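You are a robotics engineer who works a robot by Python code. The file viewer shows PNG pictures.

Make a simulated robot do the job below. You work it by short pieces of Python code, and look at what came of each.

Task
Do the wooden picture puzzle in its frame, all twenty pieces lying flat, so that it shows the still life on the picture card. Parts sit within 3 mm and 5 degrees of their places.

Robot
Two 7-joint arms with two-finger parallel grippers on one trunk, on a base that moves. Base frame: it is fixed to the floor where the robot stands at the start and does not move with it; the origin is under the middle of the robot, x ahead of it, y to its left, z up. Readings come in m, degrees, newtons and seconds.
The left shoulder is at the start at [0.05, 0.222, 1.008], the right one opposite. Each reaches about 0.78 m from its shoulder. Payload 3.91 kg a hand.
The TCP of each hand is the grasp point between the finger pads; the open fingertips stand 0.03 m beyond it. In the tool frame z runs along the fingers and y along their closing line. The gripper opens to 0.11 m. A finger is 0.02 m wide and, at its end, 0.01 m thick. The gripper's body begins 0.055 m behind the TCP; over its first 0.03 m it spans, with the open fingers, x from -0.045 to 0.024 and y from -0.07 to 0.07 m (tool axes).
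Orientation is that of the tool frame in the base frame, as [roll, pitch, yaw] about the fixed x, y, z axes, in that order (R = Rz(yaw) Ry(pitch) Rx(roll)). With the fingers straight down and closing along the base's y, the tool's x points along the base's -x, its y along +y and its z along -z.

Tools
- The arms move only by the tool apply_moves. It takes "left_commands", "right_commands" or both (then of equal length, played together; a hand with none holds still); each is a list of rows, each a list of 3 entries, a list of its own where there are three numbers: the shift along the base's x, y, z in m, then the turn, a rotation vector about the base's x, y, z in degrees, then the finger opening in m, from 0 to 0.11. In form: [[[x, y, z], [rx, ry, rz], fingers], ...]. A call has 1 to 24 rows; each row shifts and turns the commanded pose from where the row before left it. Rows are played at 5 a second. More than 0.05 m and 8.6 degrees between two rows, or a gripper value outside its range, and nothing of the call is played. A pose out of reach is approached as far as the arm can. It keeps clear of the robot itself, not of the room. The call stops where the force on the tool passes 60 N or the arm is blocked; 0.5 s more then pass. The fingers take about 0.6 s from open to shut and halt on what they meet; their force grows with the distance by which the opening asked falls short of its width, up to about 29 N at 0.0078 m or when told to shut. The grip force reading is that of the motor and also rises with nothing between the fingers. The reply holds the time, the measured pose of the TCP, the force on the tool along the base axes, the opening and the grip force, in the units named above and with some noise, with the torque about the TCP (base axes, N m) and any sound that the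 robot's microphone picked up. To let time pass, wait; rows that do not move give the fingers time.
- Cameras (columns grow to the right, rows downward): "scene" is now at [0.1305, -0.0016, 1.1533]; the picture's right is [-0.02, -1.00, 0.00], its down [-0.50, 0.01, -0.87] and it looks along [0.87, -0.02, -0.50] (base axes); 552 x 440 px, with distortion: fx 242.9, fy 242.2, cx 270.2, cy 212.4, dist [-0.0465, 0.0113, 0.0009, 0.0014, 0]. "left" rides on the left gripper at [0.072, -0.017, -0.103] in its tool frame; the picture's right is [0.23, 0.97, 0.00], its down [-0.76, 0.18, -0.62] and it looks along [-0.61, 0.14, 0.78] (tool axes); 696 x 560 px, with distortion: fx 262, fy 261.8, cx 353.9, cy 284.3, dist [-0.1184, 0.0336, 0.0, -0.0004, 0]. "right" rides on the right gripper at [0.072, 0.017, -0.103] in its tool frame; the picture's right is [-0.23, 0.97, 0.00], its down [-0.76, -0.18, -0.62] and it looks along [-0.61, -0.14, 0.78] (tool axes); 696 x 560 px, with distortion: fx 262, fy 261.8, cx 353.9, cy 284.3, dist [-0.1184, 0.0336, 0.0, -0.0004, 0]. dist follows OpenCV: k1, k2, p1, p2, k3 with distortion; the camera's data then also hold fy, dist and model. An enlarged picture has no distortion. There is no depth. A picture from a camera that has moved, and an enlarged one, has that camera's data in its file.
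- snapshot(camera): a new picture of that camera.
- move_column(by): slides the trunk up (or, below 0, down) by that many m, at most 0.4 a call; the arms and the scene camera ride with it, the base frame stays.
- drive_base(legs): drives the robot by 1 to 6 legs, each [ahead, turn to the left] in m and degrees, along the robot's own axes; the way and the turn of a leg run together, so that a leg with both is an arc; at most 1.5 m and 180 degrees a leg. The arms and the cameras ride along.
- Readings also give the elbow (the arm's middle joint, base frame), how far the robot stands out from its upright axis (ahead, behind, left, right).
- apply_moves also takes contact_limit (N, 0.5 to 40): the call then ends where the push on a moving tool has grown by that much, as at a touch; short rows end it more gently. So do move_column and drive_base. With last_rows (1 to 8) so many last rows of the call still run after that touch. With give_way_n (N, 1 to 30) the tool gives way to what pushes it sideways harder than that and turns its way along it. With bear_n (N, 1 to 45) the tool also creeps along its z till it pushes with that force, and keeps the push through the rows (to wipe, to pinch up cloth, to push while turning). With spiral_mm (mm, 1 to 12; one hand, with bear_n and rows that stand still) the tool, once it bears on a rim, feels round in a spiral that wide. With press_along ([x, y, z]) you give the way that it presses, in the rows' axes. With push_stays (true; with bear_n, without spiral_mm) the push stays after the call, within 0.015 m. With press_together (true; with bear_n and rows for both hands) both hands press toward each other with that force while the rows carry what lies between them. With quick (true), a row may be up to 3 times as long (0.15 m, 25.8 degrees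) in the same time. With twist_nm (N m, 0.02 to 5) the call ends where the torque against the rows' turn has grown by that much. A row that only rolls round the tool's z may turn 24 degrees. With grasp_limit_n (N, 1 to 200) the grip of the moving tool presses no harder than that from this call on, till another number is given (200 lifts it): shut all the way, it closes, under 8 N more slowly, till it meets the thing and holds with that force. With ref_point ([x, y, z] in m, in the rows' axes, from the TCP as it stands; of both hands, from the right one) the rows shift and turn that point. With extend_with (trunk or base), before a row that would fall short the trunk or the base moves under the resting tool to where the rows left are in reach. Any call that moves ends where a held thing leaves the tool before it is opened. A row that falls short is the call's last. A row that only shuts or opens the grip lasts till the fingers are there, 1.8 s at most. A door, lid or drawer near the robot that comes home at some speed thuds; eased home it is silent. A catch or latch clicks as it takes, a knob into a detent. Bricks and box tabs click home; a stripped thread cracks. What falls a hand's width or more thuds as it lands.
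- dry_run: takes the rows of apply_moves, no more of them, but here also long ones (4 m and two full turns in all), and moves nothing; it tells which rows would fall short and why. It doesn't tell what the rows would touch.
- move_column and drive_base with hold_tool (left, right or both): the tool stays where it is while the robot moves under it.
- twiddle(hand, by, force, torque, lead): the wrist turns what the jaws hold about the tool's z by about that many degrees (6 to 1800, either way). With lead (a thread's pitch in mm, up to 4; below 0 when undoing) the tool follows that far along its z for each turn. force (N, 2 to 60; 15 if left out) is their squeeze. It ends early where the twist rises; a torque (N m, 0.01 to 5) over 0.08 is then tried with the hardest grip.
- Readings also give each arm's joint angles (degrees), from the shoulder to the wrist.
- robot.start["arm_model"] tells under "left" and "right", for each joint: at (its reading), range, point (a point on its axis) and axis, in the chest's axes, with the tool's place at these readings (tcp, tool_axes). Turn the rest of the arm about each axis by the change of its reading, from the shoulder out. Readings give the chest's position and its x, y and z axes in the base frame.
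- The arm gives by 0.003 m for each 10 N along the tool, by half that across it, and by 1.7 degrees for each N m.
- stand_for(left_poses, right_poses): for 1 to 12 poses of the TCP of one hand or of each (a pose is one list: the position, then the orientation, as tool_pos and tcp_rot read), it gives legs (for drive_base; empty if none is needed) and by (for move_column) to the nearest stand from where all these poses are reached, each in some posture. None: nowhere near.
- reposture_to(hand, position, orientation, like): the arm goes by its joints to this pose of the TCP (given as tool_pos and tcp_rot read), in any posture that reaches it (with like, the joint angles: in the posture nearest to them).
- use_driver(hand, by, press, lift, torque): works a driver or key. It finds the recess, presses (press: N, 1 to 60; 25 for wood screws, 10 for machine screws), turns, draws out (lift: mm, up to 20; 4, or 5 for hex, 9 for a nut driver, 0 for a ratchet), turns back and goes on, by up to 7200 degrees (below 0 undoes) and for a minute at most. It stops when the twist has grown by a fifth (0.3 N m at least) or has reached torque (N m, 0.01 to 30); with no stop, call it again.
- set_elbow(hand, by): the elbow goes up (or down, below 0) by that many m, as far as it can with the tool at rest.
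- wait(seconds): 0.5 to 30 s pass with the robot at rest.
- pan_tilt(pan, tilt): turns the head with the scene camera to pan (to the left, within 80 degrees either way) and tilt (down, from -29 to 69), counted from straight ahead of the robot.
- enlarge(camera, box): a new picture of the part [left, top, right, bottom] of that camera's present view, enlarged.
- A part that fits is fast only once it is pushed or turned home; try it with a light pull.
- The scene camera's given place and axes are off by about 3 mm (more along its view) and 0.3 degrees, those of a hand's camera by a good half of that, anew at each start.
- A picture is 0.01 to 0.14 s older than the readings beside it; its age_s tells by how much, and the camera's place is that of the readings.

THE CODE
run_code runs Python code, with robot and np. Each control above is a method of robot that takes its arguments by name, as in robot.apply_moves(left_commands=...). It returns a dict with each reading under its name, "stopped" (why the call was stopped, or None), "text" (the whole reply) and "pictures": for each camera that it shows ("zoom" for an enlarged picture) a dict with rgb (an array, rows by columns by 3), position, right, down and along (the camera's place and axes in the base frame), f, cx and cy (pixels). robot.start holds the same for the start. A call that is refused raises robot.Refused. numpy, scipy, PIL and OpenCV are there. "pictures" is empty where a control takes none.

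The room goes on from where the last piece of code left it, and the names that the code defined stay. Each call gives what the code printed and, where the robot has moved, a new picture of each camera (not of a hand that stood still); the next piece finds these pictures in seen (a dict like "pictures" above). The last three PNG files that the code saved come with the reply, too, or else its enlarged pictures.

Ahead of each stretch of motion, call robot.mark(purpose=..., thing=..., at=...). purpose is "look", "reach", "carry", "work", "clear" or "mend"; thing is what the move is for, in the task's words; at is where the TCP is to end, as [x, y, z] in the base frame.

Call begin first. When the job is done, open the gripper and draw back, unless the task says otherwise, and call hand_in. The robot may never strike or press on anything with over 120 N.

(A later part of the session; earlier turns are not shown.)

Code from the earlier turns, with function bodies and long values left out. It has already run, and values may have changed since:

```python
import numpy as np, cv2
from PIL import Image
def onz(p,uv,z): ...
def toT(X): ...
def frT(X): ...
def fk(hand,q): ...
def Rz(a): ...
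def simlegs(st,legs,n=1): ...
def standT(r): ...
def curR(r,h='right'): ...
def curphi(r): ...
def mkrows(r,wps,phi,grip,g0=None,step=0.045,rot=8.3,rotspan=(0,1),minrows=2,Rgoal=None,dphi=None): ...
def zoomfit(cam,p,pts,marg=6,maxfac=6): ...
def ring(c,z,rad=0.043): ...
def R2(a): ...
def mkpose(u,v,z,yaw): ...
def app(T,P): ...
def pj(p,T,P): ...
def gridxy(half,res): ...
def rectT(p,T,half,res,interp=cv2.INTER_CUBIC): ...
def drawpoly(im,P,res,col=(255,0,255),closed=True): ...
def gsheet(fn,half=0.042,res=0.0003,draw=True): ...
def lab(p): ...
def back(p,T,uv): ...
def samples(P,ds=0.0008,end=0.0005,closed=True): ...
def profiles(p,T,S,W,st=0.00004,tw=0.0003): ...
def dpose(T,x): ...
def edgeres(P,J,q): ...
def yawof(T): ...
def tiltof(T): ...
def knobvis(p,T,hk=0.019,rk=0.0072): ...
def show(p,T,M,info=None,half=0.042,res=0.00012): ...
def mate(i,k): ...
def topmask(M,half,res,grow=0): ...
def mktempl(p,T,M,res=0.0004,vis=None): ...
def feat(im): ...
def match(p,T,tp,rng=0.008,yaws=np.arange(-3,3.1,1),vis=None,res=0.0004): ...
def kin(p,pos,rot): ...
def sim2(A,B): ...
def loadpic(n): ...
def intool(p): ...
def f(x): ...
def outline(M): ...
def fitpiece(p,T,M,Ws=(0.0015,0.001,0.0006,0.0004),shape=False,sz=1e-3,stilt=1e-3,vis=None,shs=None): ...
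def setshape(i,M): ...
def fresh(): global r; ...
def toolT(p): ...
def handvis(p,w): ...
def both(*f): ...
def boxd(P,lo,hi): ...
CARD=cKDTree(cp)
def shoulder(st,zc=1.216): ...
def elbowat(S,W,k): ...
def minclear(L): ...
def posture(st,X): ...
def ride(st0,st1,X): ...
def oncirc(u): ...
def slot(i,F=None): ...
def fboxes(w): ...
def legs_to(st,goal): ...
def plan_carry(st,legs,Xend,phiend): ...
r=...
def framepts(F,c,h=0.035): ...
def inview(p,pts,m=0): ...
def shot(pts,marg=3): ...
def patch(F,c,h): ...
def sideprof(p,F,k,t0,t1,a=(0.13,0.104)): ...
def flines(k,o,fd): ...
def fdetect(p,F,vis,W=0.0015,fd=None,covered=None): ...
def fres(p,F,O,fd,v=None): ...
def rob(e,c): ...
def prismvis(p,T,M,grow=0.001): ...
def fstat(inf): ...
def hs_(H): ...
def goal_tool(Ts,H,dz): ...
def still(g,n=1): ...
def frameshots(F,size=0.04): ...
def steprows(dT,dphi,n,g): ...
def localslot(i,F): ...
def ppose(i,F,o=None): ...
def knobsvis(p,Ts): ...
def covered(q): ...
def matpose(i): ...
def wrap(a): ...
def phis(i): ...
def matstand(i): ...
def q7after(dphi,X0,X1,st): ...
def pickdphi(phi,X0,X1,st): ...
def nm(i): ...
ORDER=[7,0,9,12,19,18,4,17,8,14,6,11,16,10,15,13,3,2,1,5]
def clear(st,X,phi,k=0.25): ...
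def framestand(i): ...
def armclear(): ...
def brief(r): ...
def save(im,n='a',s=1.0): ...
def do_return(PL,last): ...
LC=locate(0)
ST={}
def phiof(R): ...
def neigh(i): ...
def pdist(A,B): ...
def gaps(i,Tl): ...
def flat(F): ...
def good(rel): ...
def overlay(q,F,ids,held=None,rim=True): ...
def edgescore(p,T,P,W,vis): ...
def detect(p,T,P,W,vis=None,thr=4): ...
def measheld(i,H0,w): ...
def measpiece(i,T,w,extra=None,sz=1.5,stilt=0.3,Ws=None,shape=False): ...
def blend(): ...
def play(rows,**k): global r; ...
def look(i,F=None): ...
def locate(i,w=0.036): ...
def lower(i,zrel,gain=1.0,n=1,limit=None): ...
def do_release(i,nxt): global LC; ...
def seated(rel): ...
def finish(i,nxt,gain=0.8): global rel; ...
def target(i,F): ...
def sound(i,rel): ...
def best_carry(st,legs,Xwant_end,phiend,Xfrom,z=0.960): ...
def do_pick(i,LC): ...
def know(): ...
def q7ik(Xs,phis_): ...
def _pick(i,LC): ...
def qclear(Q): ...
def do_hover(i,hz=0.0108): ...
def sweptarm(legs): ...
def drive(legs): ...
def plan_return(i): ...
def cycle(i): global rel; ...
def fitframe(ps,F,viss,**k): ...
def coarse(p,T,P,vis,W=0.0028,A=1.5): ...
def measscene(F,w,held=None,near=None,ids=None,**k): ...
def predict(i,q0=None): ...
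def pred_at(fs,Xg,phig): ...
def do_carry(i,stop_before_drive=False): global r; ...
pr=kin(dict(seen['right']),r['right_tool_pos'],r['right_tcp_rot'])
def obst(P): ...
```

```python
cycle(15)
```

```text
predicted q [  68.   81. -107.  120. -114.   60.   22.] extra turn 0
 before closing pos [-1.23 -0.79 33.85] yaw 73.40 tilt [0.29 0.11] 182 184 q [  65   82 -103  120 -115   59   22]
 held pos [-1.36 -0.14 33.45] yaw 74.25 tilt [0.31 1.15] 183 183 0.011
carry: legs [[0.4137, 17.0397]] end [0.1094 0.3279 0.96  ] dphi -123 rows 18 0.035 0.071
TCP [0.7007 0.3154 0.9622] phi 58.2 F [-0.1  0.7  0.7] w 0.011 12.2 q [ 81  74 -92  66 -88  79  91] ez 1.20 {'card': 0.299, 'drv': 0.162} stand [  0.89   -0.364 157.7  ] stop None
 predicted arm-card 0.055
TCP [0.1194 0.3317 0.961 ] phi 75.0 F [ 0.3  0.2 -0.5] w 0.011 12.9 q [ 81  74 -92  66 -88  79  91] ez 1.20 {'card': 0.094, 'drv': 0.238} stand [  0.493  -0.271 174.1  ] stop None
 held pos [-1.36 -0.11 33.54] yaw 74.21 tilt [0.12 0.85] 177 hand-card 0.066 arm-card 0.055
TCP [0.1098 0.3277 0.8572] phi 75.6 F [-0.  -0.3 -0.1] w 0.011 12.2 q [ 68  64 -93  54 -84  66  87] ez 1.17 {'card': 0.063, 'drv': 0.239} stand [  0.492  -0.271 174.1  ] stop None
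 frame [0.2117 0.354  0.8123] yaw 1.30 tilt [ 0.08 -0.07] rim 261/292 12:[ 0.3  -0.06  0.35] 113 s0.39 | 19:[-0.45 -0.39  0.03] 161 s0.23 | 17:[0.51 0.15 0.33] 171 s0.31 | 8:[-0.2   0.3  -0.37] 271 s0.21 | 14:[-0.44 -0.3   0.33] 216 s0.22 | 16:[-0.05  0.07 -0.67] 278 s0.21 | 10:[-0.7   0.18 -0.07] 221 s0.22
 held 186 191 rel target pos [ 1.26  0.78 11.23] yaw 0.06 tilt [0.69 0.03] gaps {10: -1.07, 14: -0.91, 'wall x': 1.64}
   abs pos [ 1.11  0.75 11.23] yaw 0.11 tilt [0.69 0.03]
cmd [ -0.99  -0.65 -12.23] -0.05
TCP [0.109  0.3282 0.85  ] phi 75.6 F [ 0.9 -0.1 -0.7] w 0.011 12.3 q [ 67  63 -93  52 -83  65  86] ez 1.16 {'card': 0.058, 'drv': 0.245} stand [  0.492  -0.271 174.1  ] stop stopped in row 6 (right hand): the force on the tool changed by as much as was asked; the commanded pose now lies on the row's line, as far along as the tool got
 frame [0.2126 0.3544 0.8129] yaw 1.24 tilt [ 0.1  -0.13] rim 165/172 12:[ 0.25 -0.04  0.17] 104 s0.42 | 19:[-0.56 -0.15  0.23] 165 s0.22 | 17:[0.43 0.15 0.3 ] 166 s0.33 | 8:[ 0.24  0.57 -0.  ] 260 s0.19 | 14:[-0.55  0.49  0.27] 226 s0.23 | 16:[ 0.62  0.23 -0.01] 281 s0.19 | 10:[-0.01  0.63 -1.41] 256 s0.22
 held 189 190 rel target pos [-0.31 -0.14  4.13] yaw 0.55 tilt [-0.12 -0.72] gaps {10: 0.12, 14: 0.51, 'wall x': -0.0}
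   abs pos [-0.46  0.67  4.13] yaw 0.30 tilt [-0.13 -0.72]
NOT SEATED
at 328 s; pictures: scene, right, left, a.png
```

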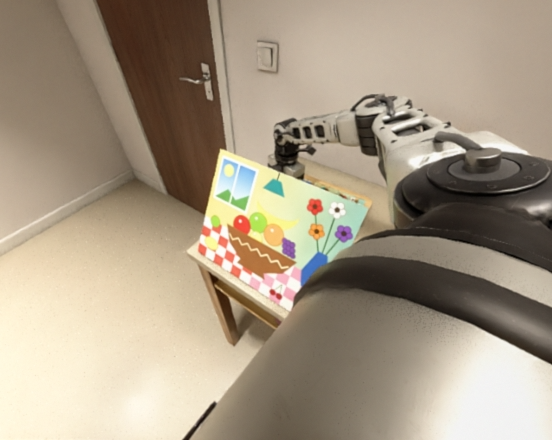

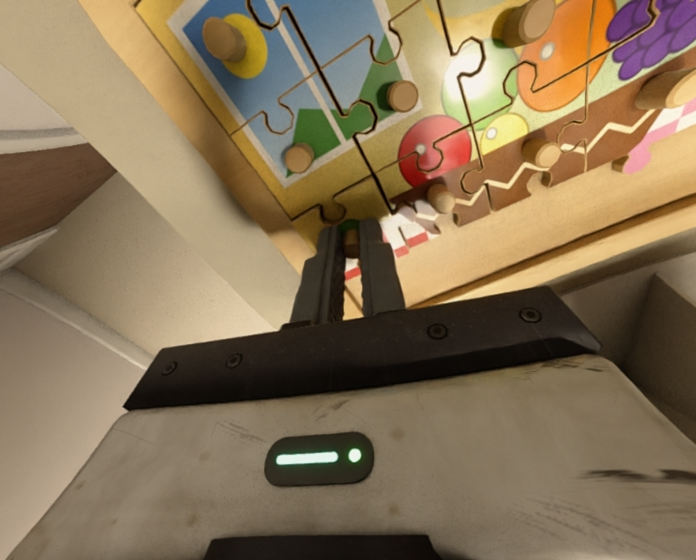

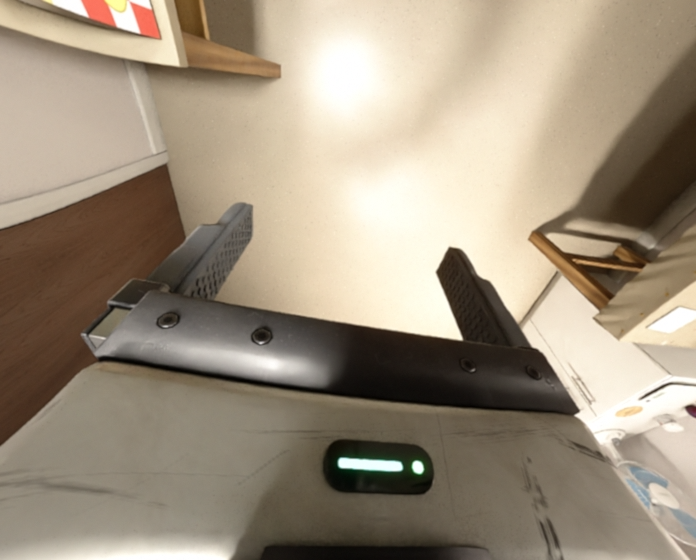

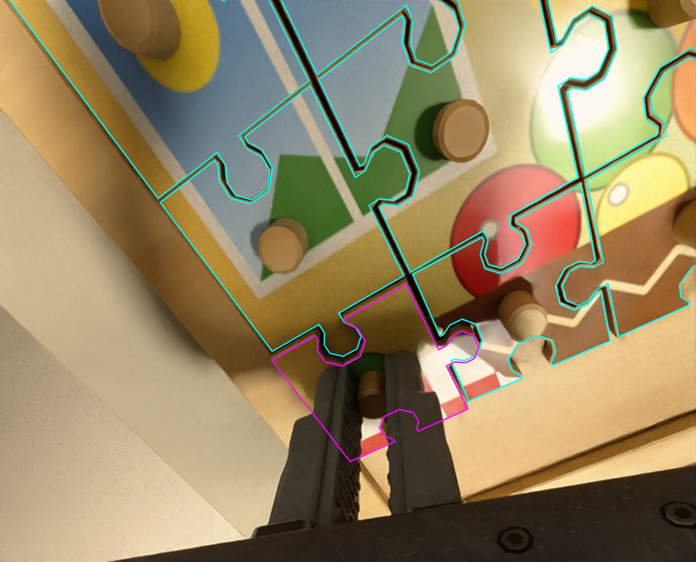

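```python
S_=ppose(15,ST['F'],np.array([-0.15,0.4,0.0]));ST['Tt']=flat(S_)
rel=lower(15,-0.001,gain=0.8,n=3,limit=8)
if seated(rel):
    save(np.array(Image.open('a.png')),'b',0.7);do_release(15,13)
```

```text
cmd [ 0.25 -0.21 -5.13] -0.24
TCP [0.1093 0.3287 0.8449] phi 75.5 F [0.7 0.4 1.8] w 0.011 12.1 q [ 66  63 -93  51 -83  64  86] ez 1.16 {'card': 0.059, 'drv': 0.245} stand [  0.492  -0.271 174.1  ] stop None
 frame [0.213  0.3546 0.8121] yaw 1.17 tilt [ 0.08 -0.14] rim 161/173 12:[0.28 0.05 0.15] 98 s0.39 | 19:[-0.53 -0.04  0.21] 163 s0.25 | 17:[0.45 0.24 0.28] 162 s0.28 | 8:[ 0.26  0.67 -0.01] 246 s0.15 | 14:[-0.53  0.6   0.26] 253 s0.18 | 16:[0.66 0.29 0.03] 278 s0.13 | 10:[-0.17  0.52 -1.03] 293 s0.13
 held 179 181 rel target pos [-0.41  0.16  0.19] yaw 0.22 tilt [ 0.16 -0.41] gaps {10: 0.42, 14: 0.41, 'wall x': 0.01}
   abs pos [-0.56  0.88  0.19] yaw 0.06 tilt [ 0.16 -0.41]
return: legs [[-0.4538, -17.1828]] end [0.9879 0.1833 0.96  ] dphi 106 q7 -17 rows 16 
 drive {'card': 0.049, 'box': 0.035, 'drv': 0.12, 'wall': 0.223, 'shelf': 0.172} 
 arm {'card': 0.045, 'box': 0.05, 'drv': 0.123, 'wall': 0.164, 'shelf': 0.738}
TCP [0.3803 0.2878 0.9586] phi 181.2 F [ 0.6 -0.6 -0.4] w 0.0361 0.0 q [ 71 123 -96 115 -90  66 -16] ez 1.27 {'card': 0.113, 'drv': 0.194} stand [  0.492  -0.271 174.1  ] stop None
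TCP [0.9854 0.1848 0.9587] phi 163.9 F [ 0.   0.3 -0.2] w 0.0361 0.1 q [ 71 124 -96 115 -90  66 -16] ez 1.27 {'card': 0.539, 'drv': 0.411} stand [  0.926  -0.381 156.8  ] stop None
locate 13 score 0.90 0.31 [1.013  0.163  0.8155] yaw 90.51 moved [ 0.1 -0.2  0.3] 274 274 [[0.0, 0.5], [-2.26, -0.1], [0.4, 0.88], [0.0, 0.5]]
at 336 s; pictures: scene, right, left, b.png, a.png
```

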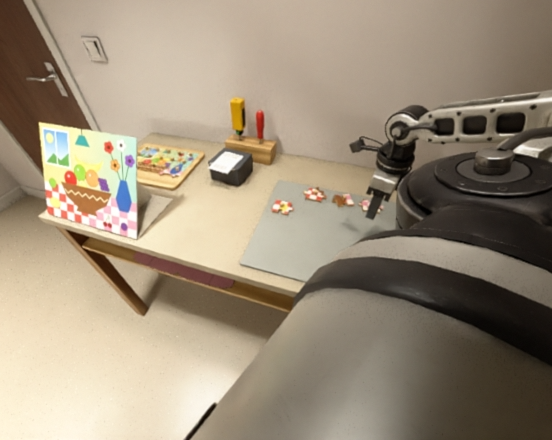

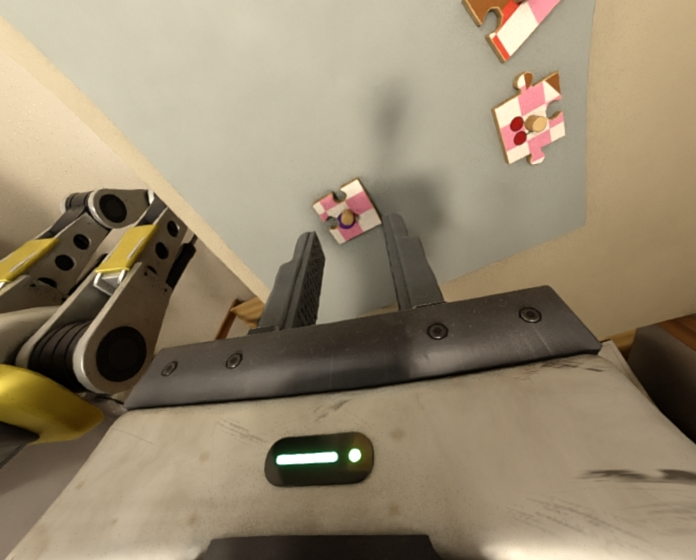

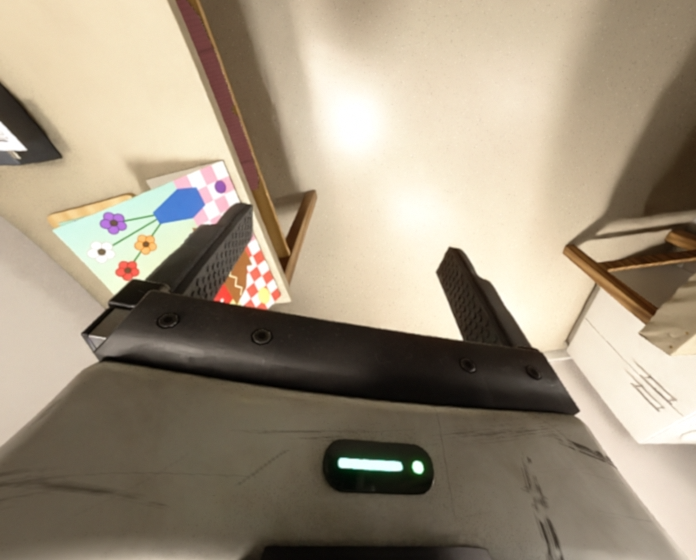

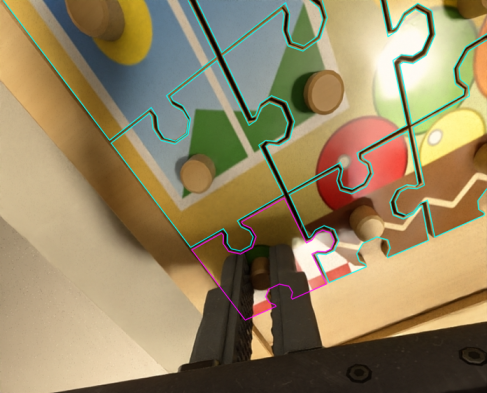

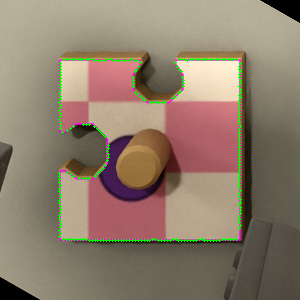

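```python
def finish(i,nxt,gain=0.8):
    global rel
    rel=lower(i,-0.001,gain=gain,n=5,limit=8)
    if not seated(rel) and rel[2,3]<0.0062 and np.hypot(*rel[:2,3])<0.0013 and np.abs(tiltof(rel)).max()<2:
        rel=lower(i,-0.001,gain=0.6,n=3,limit=8)
    if seated(rel):
        save(np.array(Image.open('a.png')),'b',0.7)
        if nxt is not None: do_release(i,nxt)
    else: print('NOT SEATED')
def cycle(i):
    global rel
    k=ORDER.index(i);nxt=ORDER[k+1] if k<19 else None
    do_pick(i,LC);do_carry(i);rel=do_hover(i);g=0.8
    if 0.0014<np.hypot(*rel[:2,3])<0.004 and all(j in ST['offs'] for j in neigh(i)) and rel[2,3]>0.0088:
        rel=lower(i,min(0.0097,rel[2,3]),gain=0.9);g=0.6
    if sound(i,rel): finish(i,nxt,g)
    else: print('CHECK')
cycle(13)
```

```text
predicted q [  72.  116. -120.  109.  -99.   44.  -12.] extra turn 0
 before closing pos [ 1.07 -0.21 33.58] yaw 73.38 tilt [-0.08 -0.33] 176 177 q [  70  116 -119  110  -98   44  -12]
 held pos [ 1.2   0.04 33.57] yaw 73.41 tilt [ 0.08 -0.38] 185 185 0.0108
carry: legs [[0.3021, 11.1882]] end [0.3177 0.2781 0.96  ] dphi -100 rows 15 0.035 0.096
TCP [0.7201 0.239  0.9571] phi 63.5 F [ 0.5 -0.1 -0.7] w 0.0107 13.3 q [ 79  74 -90  82 -92  79 101] ez 1.20 {'card': 0.288, 'drv': 0.23} stand [  0.927  -0.381 156.8  ] stop None
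 predicted arm-card 0.049
TCP [0.3207 0.2824 0.9586] phi 74.2 F [ 0.6 -0.2  0. ] w 0.0107 13.1 q [ 79  74 -90  82 -92  79 101] ez 1.20 {'card': 0.105, 'drv': 0.206} stand [  0.637  -0.286 167.6  ] stop None
 held pos [ 1.21  0.03 33.62] yaw 73.41 tilt [-0.15 -0.32] 184 hand-card 0.04 arm-card 0.053
TCP [0.3176 0.2786 0.8572] phi 74.6 F [-0.1 -0.  -0.3] w 0.0107 13.2 q [ 67  67 -92  73 -92  65  99] ez 1.17 {'card': 0.057, 'drv': 0.185} stand [  0.637  -0.286 167.6  ] stop None
 frame [0.2137 0.3547 0.8126] yaw 1.20 tilt [-0.03 -0.05] rim 193/209 18:[ 0.52  0.02 -0.03] 156 s0.28 | 4:[ 0.19  0.28 -0.52] 262 s0.27 | 6:[ 0.17  0.26 -0.45] 184 s0.30 | 11:[ 0.34 -0.02 -0.17] 278 s0.21 | 16:[ 0.6   0.19 -0.01] 292 s0.22
 held 182 182 rel target pos [-1.35  0.58 10.9 ] yaw 0.14 tilt [-0.28  0.06] gaps {6: -0.55, 'wall x': 1.99, 'wall y': 1.37}
   abs pos [-1.41  0.77 10.9 ] yaw -0.03 tilt [-0.28  0.06]
cmd [ 1.23 -0.5  -1.2 ] -0.12
TCP [0.319  0.2786 0.8563] phi 74.6 F [-0.4  0.2  0.1] w 0.0107 12.9 q [ 67  68 -92  73 -92  64  99] ez 1.17 {'card': 0.056, 'drv': 0.185} stand [  0.637  -0.286 167.6  ] stop None
 frame [0.2131 0.3554 0.8132] yaw 1.24 tilt [ 0.05 -0.04] rim 191/205 18:[ 0.52  0.03 -0.01] 147 s0.30 | 4:[ 0.21  0.27 -0.51] 259 s0.30 | 6:[ 0.19  0.27 -0.44] 207 s0.31 | 11:[ 0.34 -0.01 -0.17] 277 s0.30 | 16:[ 0.62  0.22 -0.01] 292 s0.30
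 held 179 179 rel target pos [ 0.47 -0.12  9.59] yaw 0.12 tilt [-0.2   0.05] gaps {6: 0.11, 'wall x': 0.16, 'wall y': 0.67}
   abs pos [0.43 0.09 9.59] yaw -0.05 tilt [-0.2   0.05]
cmd [ -0.28   0.06 -10.59] -0.07
TCP [0.3185 0.2781 0.8464] phi 74.0 F [-0.3  0.3  4.5] w 0.0107 13.1 q [ 66  67 -92  72 -92  63  99] ez 1.17 {'card': 0.053, 'drv': 0.184} stand [  0.637  -0.286 167.6  ] stop None
 frame [0.2128 0.3551 0.8133] yaw 1.20 tilt [ 0.09 -0.11] rim 189/199 18:[ 0.52 -0.03 -0.02] 154 s0.29 | 4:[ 0.28  0.2  -0.51] 264 s0.30 | 6:[ 0.18  0.18 -0.44] 266 s0.32 | 11:[ 0.39 -0.04 -0.17] 270 s0.24 | 16:[ 0.66  0.16 -0.02] 296 s0.29
 held 184 185 rel target pos [ 0.29 -0.18 -0.14] yaw -0.37 tilt [0.18 0.22] gaps {6: 0.07, 'wall x': 0.13, 'wall y': 0.32}
   abs pos [ 0.24 -0.05 -0.14] yaw -0.53 tilt [0.18 0.22]
return: legs [[-0.2763, -10.158]] end [0.8382 0.264  0.96  ] dphi 28 q7 61 rows 7 
 drive {'card': 0.104, 'box': 0.035, 'drv': 0.061, 'wall': 0.159, 'shelf': 0.303} 
 arm {'card': 0.04, 'box': 0.028, 'drv': 0.061, 'wall': 0.159, 'shelf': 0.654}
TCP [0.4636 0.3266 0.9581] phi 102.1 F [ 0.5  0.1 -0.3] w 0.036 0.0 q [ 70  98 -87  94 -88  73  61] ez 1.23 {'card': 0.153, 'drv': 0.147} stand [  0.637  -0.286 167.6  ] stop None
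TCP [0.8398 0.2635 0.9584] phi 91.5 F [-0.3 -0.7 -0.3] w 0.036 0.0 q [ 70  98 -87  94 -88  73  62] ez 1.23 {'card': 0.407, 'drv': 0.26} stand [  0.902  -0.369 157.   ] stop None
locate 3 score 0.67 0.32 [1.0134 0.3439 0.8149] yaw 2.89 moved [ 0.2 -0.  -0.3] 161 165 [[-0.27, 0.97], [0.05, 0.7], [-1.47, 0.24], [0.0, 0.5]]
at 353 s; pictures: scene, right, left, b.png, a.png
```

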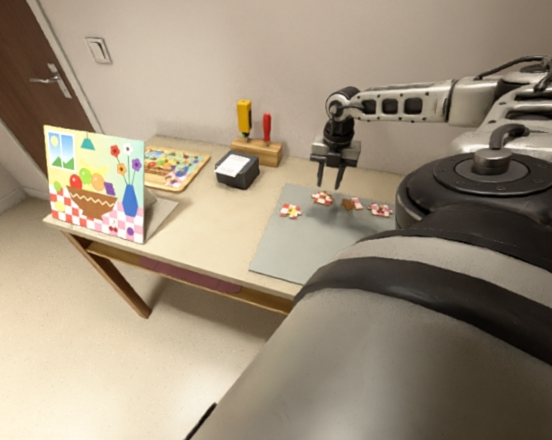

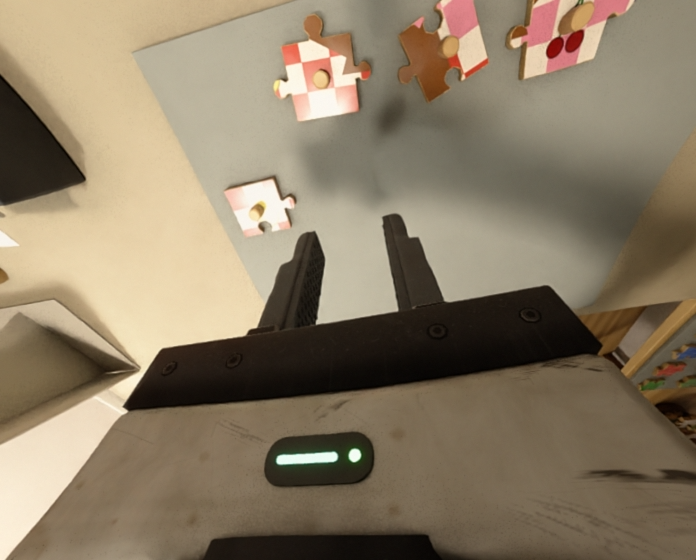

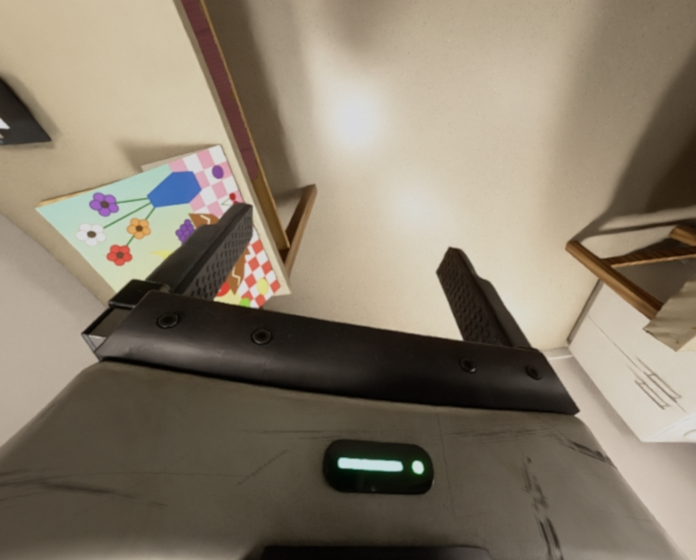

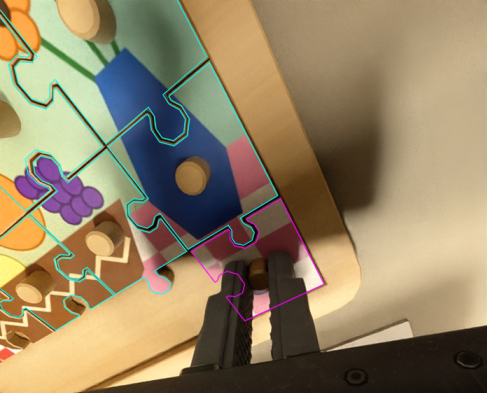

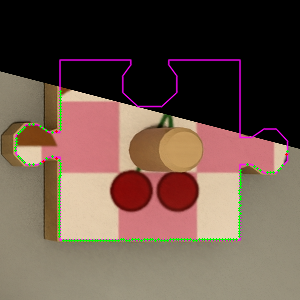

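```python
cycle(3)
```

```text
predicted q [  67.   95. -117.   60.  -57.   49.   17.] extra turn 0
 before closing pos [-0.78 -1.36 33.75] yaw 88.62 tilt [-0.12  0.5 ] 183 183 q [  63   95 -115   59  -55   49   16]
 held pos [-0.78  0.02 33.29] yaw 88.52 tilt [-0.14 -0.19] 208 208 0.0109
carry: legs [[0.3162, 13.2866]] end [0.266  0.2789 0.96  ] dphi -15 rows 11 0.035 0.078
TCP [0.7065 0.2507 0.9599] phi 76.6 F [-0.1 -0.4 -0.2] w 0.0109 13.9 q [ 73  76 -83  82 -92  80  86] ez 1.20 {'card': 0.279, 'drv': 0.218} stand [  0.903  -0.369 157.   ] stop None
 predicted arm-card 0.049
TCP [0.2654 0.2802 0.9593] phi 89.9 F [ 1.  -0.4  0.4] w 0.0109 13.6 q [ 73  77 -83  83 -92  80  86] ez 1.20 {'card': 0.104, 'drv': 0.214} stand [  0.596  -0.282 170.6  ] stop None
 held pos [-0.88  0.01 33.32] yaw 88.49 tilt [-0.07 -0.1 ] 212 hand-card 0.039 arm-card 0.053
TCP [0.2672 0.2796 0.8578] phi 89.6 F [ 0.2 -1.1  0.3] w 0.0109 13.1 q [ 62  71 -86  75 -93  66  85] ez 1.17 {'card': 0.057, 'drv': 0.193} stand [  0.596  -0.282 170.7  ] stop None
 frame [0.2131 0.3549 0.8133] yaw 1.34 tilt [0.17 0.02] rim 393/422 18:[ 0.63 -0.11 -0.04] 119 s0.38 | 4:[ 0.36  0.17 -0.57] 140 s0.24 | 17:[0.6  0.08 0.25] 178 s0.29 | 6:[ 0.33  0.1  -0.38] 256 s0.22 | 11:[ 0.44 -0.12 -0.18] 229 s0.23 | 16:[0.77 0.13 0.01] 283 s0.25 | 10:[-0.07  0.41 -1.09] 283 s0.28 | 13:[ 0.35 -0.09 -0.49] 204 s0.27
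 held 213 215 rel target pos [-0.04  0.63 11.27] yaw -0.09 tilt [ 0.05 -0.27] gaps {13: 0.15, 11: 0.01, 'wall y': 1.15}
   abs pos [ 0.26  0.65 11.26] yaw -0.23 tilt [ 0.05 -0.27]
cmd [  0.04  -0.5  -12.27] 0.07
TCP [0.2676 0.2773 0.8463] phi 89.6 F [-0.2  0.   2. ] w 0.0109 13.1 q [ 61  70 -87  74 -93  64  85] ez 1.16 {'card': 0.053, 'drv': 0.193} stand [  0.596  -0.282 170.7  ] stop None
 frame [0.2139 0.3539 0.8133] yaw 1.35 tilt [ 0.13 -0.02] rim 361/388 18:[ 0.61 -0.11 -0.05] 101 s0.42 | 4:[ 0.32  0.16 -0.58] 115 s0.24 | 17:[0.56 0.07 0.25] 159 s0.30 | 6:[ 0.29  0.1  -0.38] 257 s0.19 | 11:[ 0.33 -0.13 -0.31] 264 s0.24 | 16:[0.73 0.13 0.01] 290 s0.25 | 10:[-0.1   0.42 -1.1 ] 286 s0.27 | 13:[ 0.16 -0.29 -0.22] 277 s0.17
 held 212 217 rel target pos [-0.37 -0.48 -0.16] yaw -0.06 tilt [0.2  0.13] gaps {13: 0.18, 11: 0.16, 'wall y': -0.08}
   abs pos [-0.24 -0.61 -0.16] yaw -0.17 tilt [0.2  0.13]
return: legs [[-0.2635, -11.0864]] end [0.8529 0.2858 0.96  ] dphi 107 q7 -41 rows 16 
 drive {'card': 0.119, 'box': 0.035, 'drv': 0.055, 'wall': 0.16, 'shelf': 0.313} 
 arm {'card': 0.038, 'box': 0.029, 'drv': 0.055, 'wall': 0.16, 'shelf': 0.658}
TCP [0.476  0.3428 0.959 ] phi 196.5 F [ 0.6 -0.5 -0.2] w 0.0363 0.1 q [ 67 112 -89  98 -84  68 -41] ez 1.25 {'card': 0.171, 'drv': 0.134} stand [  0.596  -0.282 170.7  ] stop None
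TCP [0.8562 0.2833 0.9598] phi 185.3 F [0.1 0.3 0.6] w 0.0363 0.0 q [ 67 111 -89  98 -84  69 -41] ez 1.25 {'card': 0.427, 'drv': 0.257} stand [  0.851  -0.35  159.2  ] stop None
locate 2 score 0.86 0.32 [0.9291 0.345  0.8141] yaw 111.70 moved [ 1.1 -0.8 -0.7] 133 135 [[1.59, 0.2], [-1.3, 0.02], [-1.52, -0.03], [0.0, 0.5]]
at 373 s; pictures: scene, right, left, b.png, a.png
```

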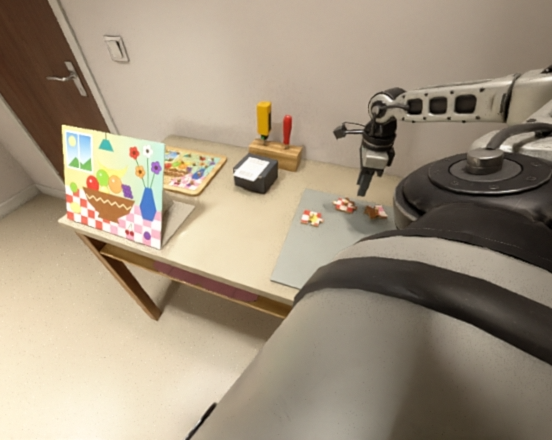

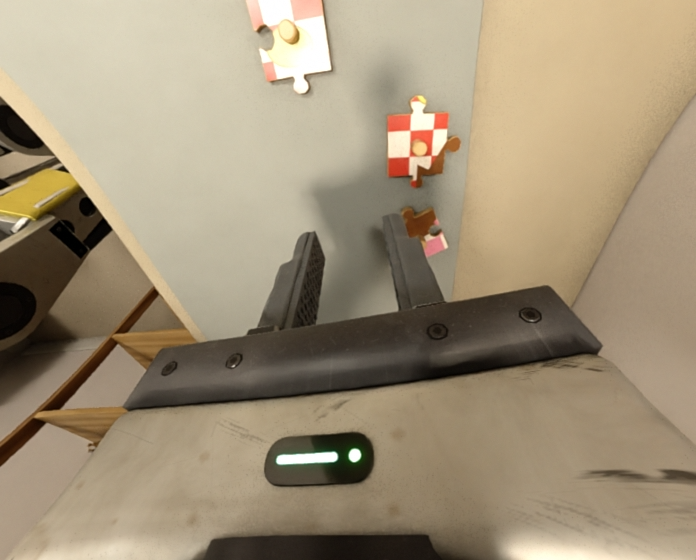

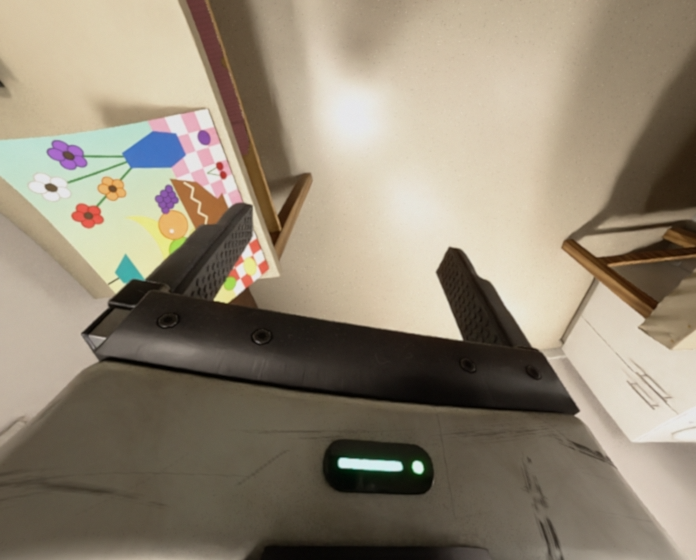

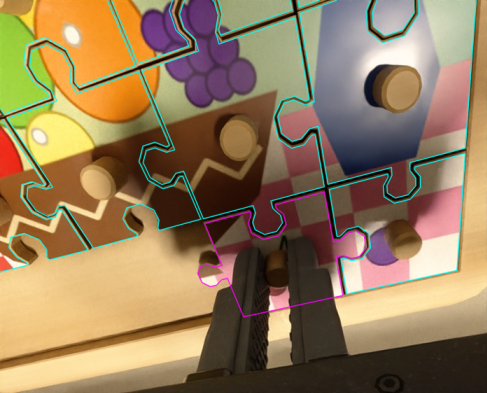

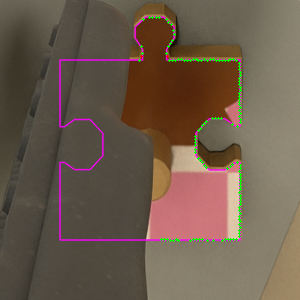

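```python
cycle(2)
```

```text
predicted q [  68.  100. -115.   69.  -65.   49.  -67.] extra turn 0
 before closing pos [-1.16  1.61 33.85] yaw 73.62 tilt [ 0.02 -0.09] 175 180 q [  65   99 -112   69  -64   48  -67]
 held pos [-1.12 -0.05 34.54] yaw 73.67 tilt [0.02 0.12] 177 177 0.011
carry: legs [[0.2918, 12.0569]] end [0.2144 0.278  0.96  ] dphi -122 rows 18 0.035 0.034
TCP [0.6182 0.2664 0.9587] phi 62.8 F [-0.7  0.  -0.2] w 0.011 12.7 q [ 73  73 -81  79 -93  82 102] ez 1.19 {'card': 0.207, 'drv': 0.199} stand [  0.851  -0.351 159.2  ] stop None
 predicted arm-card 0.049
TCP [0.2144 0.281  0.9589] phi 74.9 F [ 0.4 -0.5  0. ] w 0.011 12.5 q [ 73  73 -81  79 -93  82 101] ez 1.19 {'card': 0.102, 'drv': 0.216} stand [  0.565  -0.277 171.   ] stop None
 held pos [-1.09 -0.04 34.56] yaw 73.66 tilt [-0.2   0.16] 174 hand-card 0.04 arm-card 0.05
TCP [0.2164 0.2777 0.8587] phi 74.9 F [ 0.3  0.5 -0.4] w 0.011 12.4 q [ 62  67 -84  71 -94  68 100] ez 1.16 {'card': 0.054, 'drv': 0.205} stand [  0.564  -0.277 171.   ] stop None
 frame [0.2134 0.3548 0.8141] yaw 1.31 tilt [ 0.09 -0.21] rim 380/414 4:[ 0.39  0.16 -0.58] 70 s0.32 | 17:[0.62 0.08 0.21] 160 s0.28 | 8:[ 0.39  0.65 -0.06] 281 s0.28 | 6:[ 0.32  0.15 -0.37] 138 s0.29 | 11:[ 0.38 -0.1  -0.31] 235 s0.25 | 16:[ 0.76  0.11 -0.01] 226 s0.26 | 10:[-0.09  0.42 -1.11] 279 s0.27 | 15:[-0.51  0.78  0.01] 285 s0.29 | 13:[ 0.21 -0.28 -0.2 ] 275 s0.20 | 3:[-0.21 -0.52 -0.11] 211 s0.24
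 held 175 178 rel target pos [ 0.64 -0.16 10.29] yaw -0.06 tilt [ 0.11 -0.18] gaps {3: -0.27, 16: 0.32, 'wall y': 0.29}
   abs pos [ 0.87 -0.31 10.29] yaw -0.08 tilt [ 0.11 -0.18]
cmd [ -0.51   0.12 -11.29] 0.04
TCP [0.2147 0.2782 0.8474] phi 74.9 F [-1.6 -0.1  2.3] w 0.011 12.7 q [ 60  66 -84  70 -94  66  99] ez 1.15 {'card': 0.05, 'drv': 0.202} stand [  0.564  -0.277 171.   ] stop None
 frame [0.2119 0.3544 0.8133] yaw 1.33 tilt [ 0.13 -0.14] rim 299/332 4:[ 0.39  0.15 -0.59] 58 s0.33 | 17:[0.62 0.09 0.22] 152 s0.29 | 8:[ 0.39  0.66 -0.09] 284 s0.30 | 6:[ 0.31  0.13 -0.38] 141 s0.27 | 11:[ 0.46 -0.01 -0.34] 238 s0.25 | 16:[0.9  0.57 0.06] 262 s0.28 | 10:[ 0.07  0.66 -0.7 ] 281 s0.28 | 15:[-0.51  0.79  0.01] 283 s0.32 | 13:[ 0.19 -0.3  -0.21] 275 s0.20 | 3:[ 0.61 -0.04 -0.7 ] 273 s0.21
 held 179 181 rel target pos [-0.04  0.2  -0.03] yaw -0.28 tilt [-0.05  0.04] gaps {3: 0.45, 16: 0.57, 'wall y': 1.01}
   abs pos [ 0.62  0.59 -0.03] yaw -0.41 tilt [-0.05  0.04]
return: legs [[-0.2319, -8.4273]] end [0.7334 0.3041 0.96  ] dphi 20 q7 64 rows 8 
 drive {'card': 0.126, 'box': 0.035, 'drv': 0.049, 'wall': 0.144, 'shelf': 0.414} 
 arm {'card': 0.04, 'box': 0.035, 'drv': 0.054, 'wall': 0.144, 'shelf': 0.711}
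TCP [0.4158 0.3444 0.9604] phi 94.5 F [-0.7  0.  -0.6] w 0.0357 0.1 q [ 65 107 -86  96 -85  70  65] ez 1.25 {'card': 0.158, 'drv': 0.139} stand [  0.564  -0.277 171.   ] stop None
TCP [0.7308 0.3057 0.9605] phi 86.4 F [ 0.7 -0.1  0.4] w 0.0357 0.0 q [ 65 107 -87  96 -85  69  65] ez 1.25 {'card': 0.32, 'drv': 0.177} stand [  0.791  -0.327 162.8  ] stop None
locate 1 score 0.89 0.35 [0.8341 0.3434 0.8152] yaw -3.57 moved [ 0.7 -0.7  0.5] 280 287 [[1.49, 0.01], [-0.18, 0.93], [0.48, 0.77], [0.0, 0.5]]
at 392 s; pictures: scene, right, left, b.png, a.png
```

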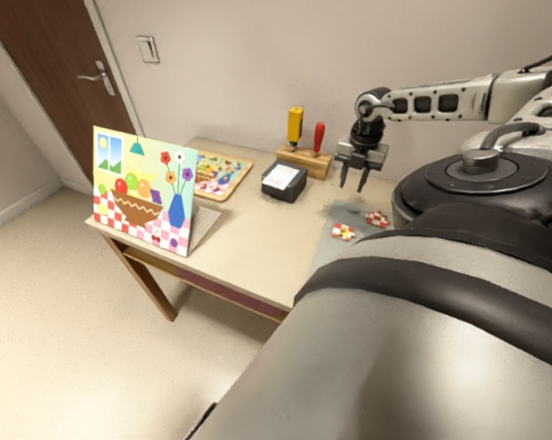

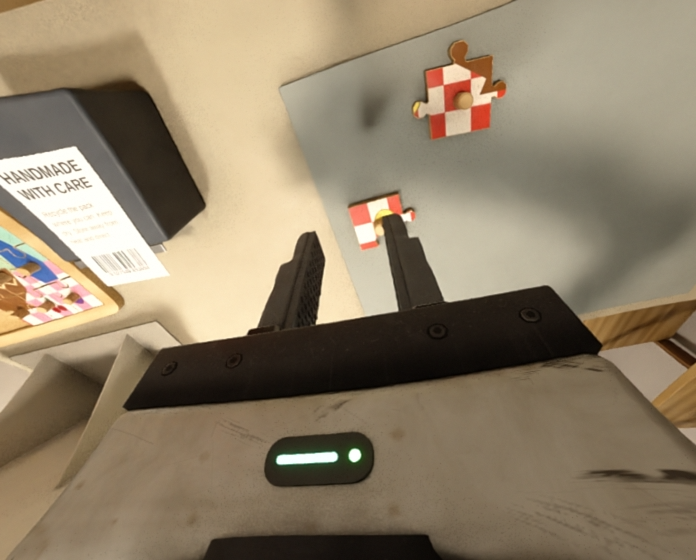

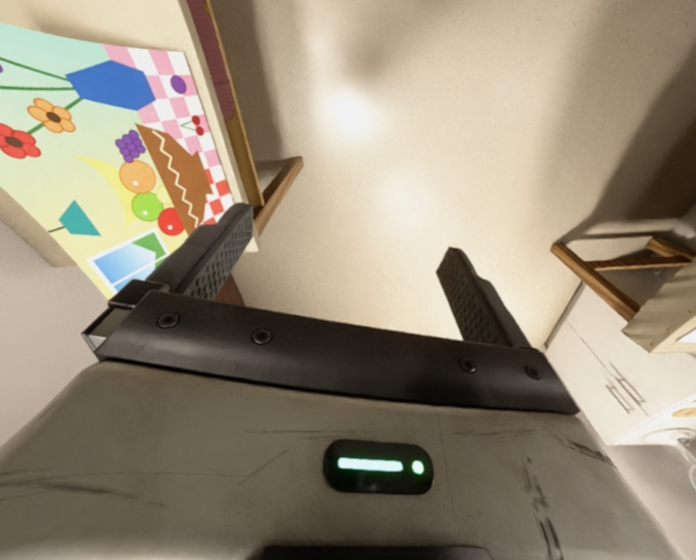

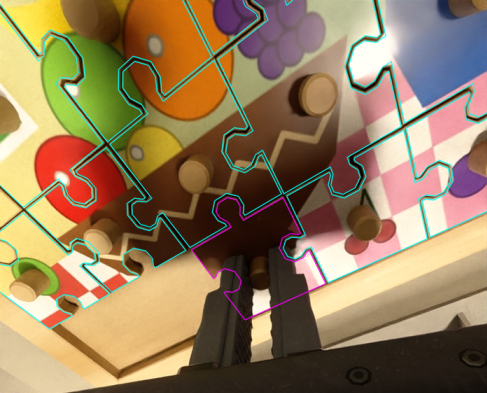

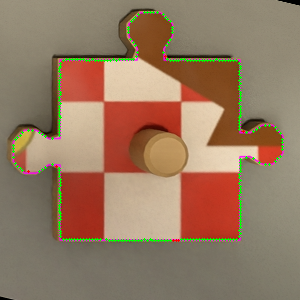

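```python
cycle(1)
```

```text
predicted q [  66.  104. -115.   78.  -70.   45.   41.] extra turn 0
 before closing pos [-0.41  1.57 32.54] yaw 89.99 tilt [-0.13  0.15] 180 182 q [  65  103 -114   78  -69   46   41]
 held pos [-0.31 -0.13 32.13] yaw 89.92 tilt [-0.12  0.74] 202 205 0.0107
carry: legs [[0.2678, 10.102]] end [0.1622 0.2761 0.96  ] dphi -5 rows 10 0.035 0.028
TCP [0.5269 0.2732 0.9614] phi 81.3 F [ 0.1 -0.3 -1.2] w 0.0107 14.3 q [ 70  74 -78  80 -94  82  87] ez 1.19 {'card': 0.144, 'drv': 0.194} stand [  0.791  -0.327 162.8  ] stop None
 predicted arm-card 0.046
TCP [0.1573 0.273  0.9602] phi 91.7 F [0.5 0.2 0.4] w 0.0107 14.4 q [ 70  74 -78  80 -94  81  87] ez 1.19 {'card': 0.093, 'drv': 0.223} stand [  0.525  -0.271 173.   ] stop None
 held pos [-0.41 -0.12 32.21] yaw 89.91 tilt [0.  0.7] 200 hand-card 0.037 arm-card 0.051
TCP [0.1613 0.2778 0.8565] phi 91.2 F [-0.3 -0.4 -0.6] w 0.0107 14.3 q [ 59  68 -81  71 -94  67  85] ez 1.16 {'card': 0.055, 'drv': 0.217} stand [  0.524  -0.271 173.   ] stop None
 frame [0.2127 0.3547 0.813 ] yaw 1.29 tilt [ 0.13 -0.07] rim 360/366 17:[0.61 0.06 0.25] 125 s0.37 | 8:[ 0.39  0.57 -0.07] 149 s0.30 | 14:[-0.46  0.58  0.25] 187 s0.34 | 11:[ 0.48 -0.01 -0.35] 230 s0.28 | 16:[0.88 0.55 0.05] 231 s0.26 | 10:[ 0.08  0.61 -0.71] 220 s0.31 | 15:[-0.53  0.73  0.05] 277 s0.27 | 3:[ 0.6  -0.04 -0.7 ] 284 s0.25 | 2:[ 0.83  0.71 -0.46] 239 s0.29
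 held 203 206 rel target pos [-1.6   1.32 11.21] yaw 0.26 tilt [ 0.78 -0.29] gaps {2: -1.53, 10: -1.01, 'wall y': 2.6}
   abs pos [-1.37  1.99 11.21] yaw 0.01 tilt [ 0.78 -0.29]
cmd [ 1.46 -1.16 -1.51] -0.23
TCP [0.1636 0.2764 0.8549] phi 90.8 F [1.  0.7 0. ] w 0.0107 14.0 q [ 59  69 -82  72 -94  67  86] ez 1.16 {'card': 0.057, 'drv': 0.214} stand [  0.524  -0.271 173.   ] stop None
 frame [0.2125 0.3547 0.813 ] yaw 1.38 tilt [-0.    0.01] rim 357/365 17:[0.62 0.07 0.25] 115 s0.38 | 8:[ 0.4   0.59 -0.07] 146 s0.31 | 14:[-0.43  0.59  0.24] 182 s0.35 | 11:[ 0.47  0.01 -0.34] 214 s0.29 | 16:[0.9  0.59 0.03] 251 s0.25 | 10:[ 0.07  0.62 -0.7 ] 229 s0.27 | 15:[-0.51  0.74  0.04] 279 s0.25 | 3:[ 0.63 -0.03 -0.69] 285 s0.26 | 2:[ 0.82  0.72 -0.45] 193 s0.32
 held 198 200 rel target pos [ 0.84 -0.14  9.56] yaw -0.24 tilt [ 0.7 -0.1] gaps {2: 0.13, 10: -0.61, 'wall y': 0.92}
   abs pos [1.06 0.53 9.56] yaw -0.48 tilt [ 0.69 -0.1 ]
cmd [ -0.5    0.08 -10.56] 0.14
TCP [0.1634 0.2766 0.8448] phi 90.8 F [-0.6 -0.5  1.8] w 0.0107 14.2 q [ 58  68 -82  70 -94  66  85] ez 1.16 {'card': 0.054, 'drv': 0.214} stand [  0.524  -0.271 173.   ] stop None
 frame [0.2132 0.355  0.8127] yaw 1.40 tilt [ 0.04 -0.02] rim 345/352 17:[0.63 0.07 0.23] 95 s0.43 | 8:[ 0.41  0.59 -0.07] 136 s0.35 | 14:[-0.42  0.62  0.22] 168 s0.39 | 11:[ 0.49  0.03 -0.32] 213 s0.27 | 16:[0.93 0.58 0.07] 248 s0.25 | 10:[ 0.24  0.63 -0.46] 257 s0.30 | 15:[-0.5   0.77  0.03] 283 s0.30 | 3:[ 0.61 -0.02 -0.7 ] 287 s0.25 | 2:[ 0.49  0.53 -0.27] 255 s0.27
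 held 200 202 rel target pos [-0.05 -0.05 -0.05] yaw -0.34 tilt [0.14 0.06] gaps {2: 0.13, 10: 0.4, 'wall y': 0.89}
   abs pos [ 0.16  0.5  -0.05] yaw -0.49 tilt [0.14 0.06]
return: legs [[-0.2097, -8.069]] end [0.7417 0.2552 0.96  ] dphi -70 q7 137 rows 11 
 drive {'card': 0.052, 'box': 0.035, 'drv': 0.112, 'wall': 0.217, 'shelf': 0.409} 
 arm {'card': 0.037, 'box': 0.033, 'drv': 0.112, 'wall': 0.21, 'shelf': 0.674}
TCP [0.4567 0.2889 0.9594] phi 21.2 F [-0.1 -0.7  1.1] w 0.0358 0.1 q [ 60 128 -94 116 -85  56 138] ez 1.31 {'card': 0.121, 'drv': 0.18} stand [  0.524  -0.271 173.   ] stop None
TCP [0.7419 0.2543 0.9583] phi 12.9 F [-0.1 -0.5 -1.4] w 0.0358 0.0 q [ 60 127 -94 116 -85  56 138] ez 1.31 {'card': 0.312, 'drv': 0.223} stand [  0.73   -0.309 164.8  ] stop None
locate 5 score 0.87 0.25 [0.7432 0.2538 0.8146] yaw -90.52 moved [ 1.5 -1.4 -0.6] 254 263 [[-0.49, 0.64], [-0.1, 0.09], [0.0, 0.5], [0.0, 0.5]]
at 410 s; pictures: scene, right, left, b.png, a.png
```

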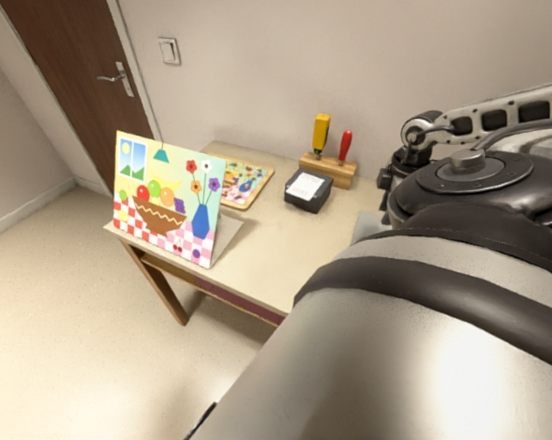

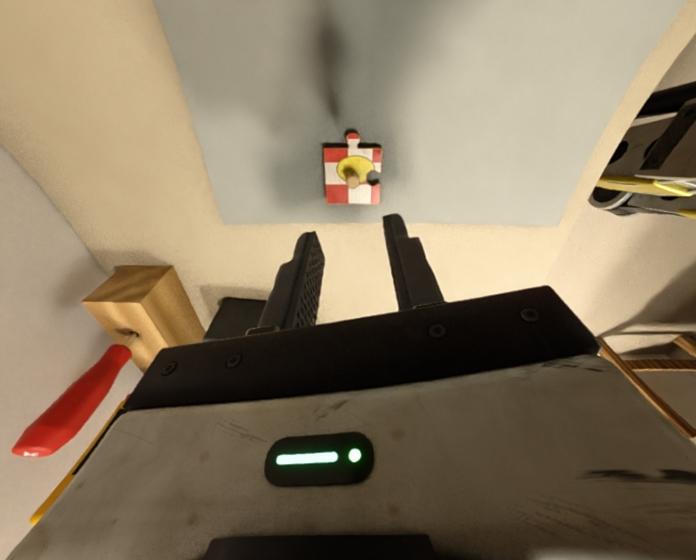

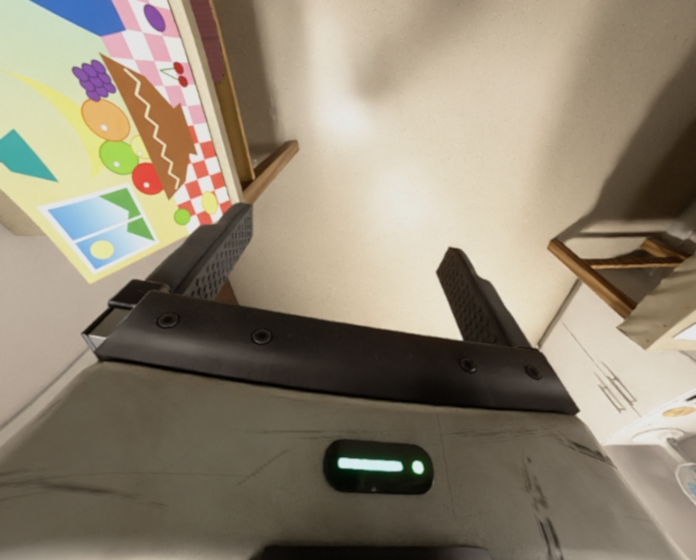

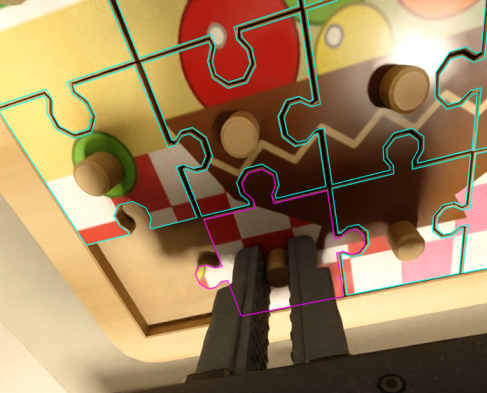

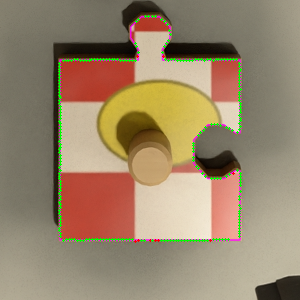

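```python
cycle(5)
```

```text
predicted q [  60.  112. -113.  106.  -93.   38.  145.] extra turn 0
 before closing pos [-0.14 -0.47 34.85] yaw 103.30 tilt [0.01 0.07] 162 162 q [  59  114 -111  107  -92   39  144]
 held pos [-0.08 -0.09 34.54] yaw 103.31 tilt [-0.05  0.66] 157 157 0.0108
carry: legs [[0.2346, 9.5625]] end [0.2351 0.2747 0.96  ] dphi 82 rows 12 0.035 0.027
TCP [0.5572 0.2673 0.9596] phi 95.0 F [-0.   0.8 -0.4] w 0.0108 12.1 q [ 60  96 -76 102 -91  74  76] ez 1.23 {'card': 0.16, 'drv': 0.199} stand [  0.731  -0.309 164.8  ] stop None
 predicted arm-card 0.042
TCP [0.2338 0.2766 0.9589] phi 104.2 F [ 0.5  0.1 -0.5] w 0.0108 12.7 q [ 60  96 -76 102 -90  74  76] ez 1.23 {'card': 0.105, 'drv': 0.222} stand [  0.495  -0.266 174.2  ] stop None
 held pos [-0.06 -0.11 34.59] yaw 103.34 tilt [-0.17  0.73] 157 hand-card 0.037 arm-card 0.044
TCP [0.1116 0.2736 0.8573] phi 104.2 F [-0.1  0.1  0.2] w 0.0108 12.2 q [ 56  66 -74  69 -97  71  72] ez 1.14 {'card': 0.045, 'drv': 0.224} stand [  0.494  -0.266 174.2  ] stop None
 frame [0.2126 0.3533 0.8126] yaw 1.29 tilt [0.02 0.15] rim 156/161 8:[ 0.42  0.58 -0.08] 139 s0.31 | 14:[-0.39  0.59  0.17] 145 s0.32 | 16:[0.89 0.56 0.02] 273 s0.22 | 10:[ 0.24  0.6  -0.48] 272 s0.26 | 15:[-0.52  0.73  0.03] 271 s0.24 | 2:[ 0.45  0.5  -0.35] 269 s0.26 | 1:[ 0.08  0.58 -0.52] 185 s0.28
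 held 157 158 rel target pos [ 1.33 -0.07  9.77] yaw -0.35 tilt [ 0.71 -0.28] gaps {1: -0.43, 15: -1.23, 'wall x': 1.58, 'wall y': 0.98}
   abs pos [1.18 0.6  9.77] yaw -0.45 tilt [ 0.71 -0.28]
cmd [ -1.07   0.04 -10.77] 0.28
TCP [0.1095 0.276  0.8477] phi 104.6 F [ 2.2  1.1 -0.4] w 0.0108 12.4 q [ 56  65 -75  66 -97  70  70] ez 1.14 {'card': 0.041, 'drv': 0.225} stand [  0.494  -0.266 174.2  ] stop None
 frame [0.2125 0.3552 0.813 ] yaw 1.20 tilt [ 0.14 -0.01] rim 141/144 8:[ 0.43  0.63 -0.08] 123 s0.37 | 14:[-0.41  0.64  0.19] 140 s0.39 | 16:[0.89 0.61 0.02] 268 s0.26 | 10:[ 0.24  0.64 -0.48] 270 s0.28 | 15:[-0.52  0.76  0.03] 254 s0.34 | 2:[ 0.48  0.53 -0.36] 276 s0.32 | 1:[ 0.02  0.68 -0.69] 219 s0.25
 held 156 157 rel target pos [-0.41  0.16  0.12] yaw 0.12 tilt [0.56 0.13] gaps {1: 0.18, 15: 0.61, 'wall x': 0.03, 'wall y': 1.52}
   abs pos [-0.56  0.93  0.12] yaw -0.02 tilt [0.56 0.13]
at 423 s; pictures: scene, right, left, a.png, b.png
```

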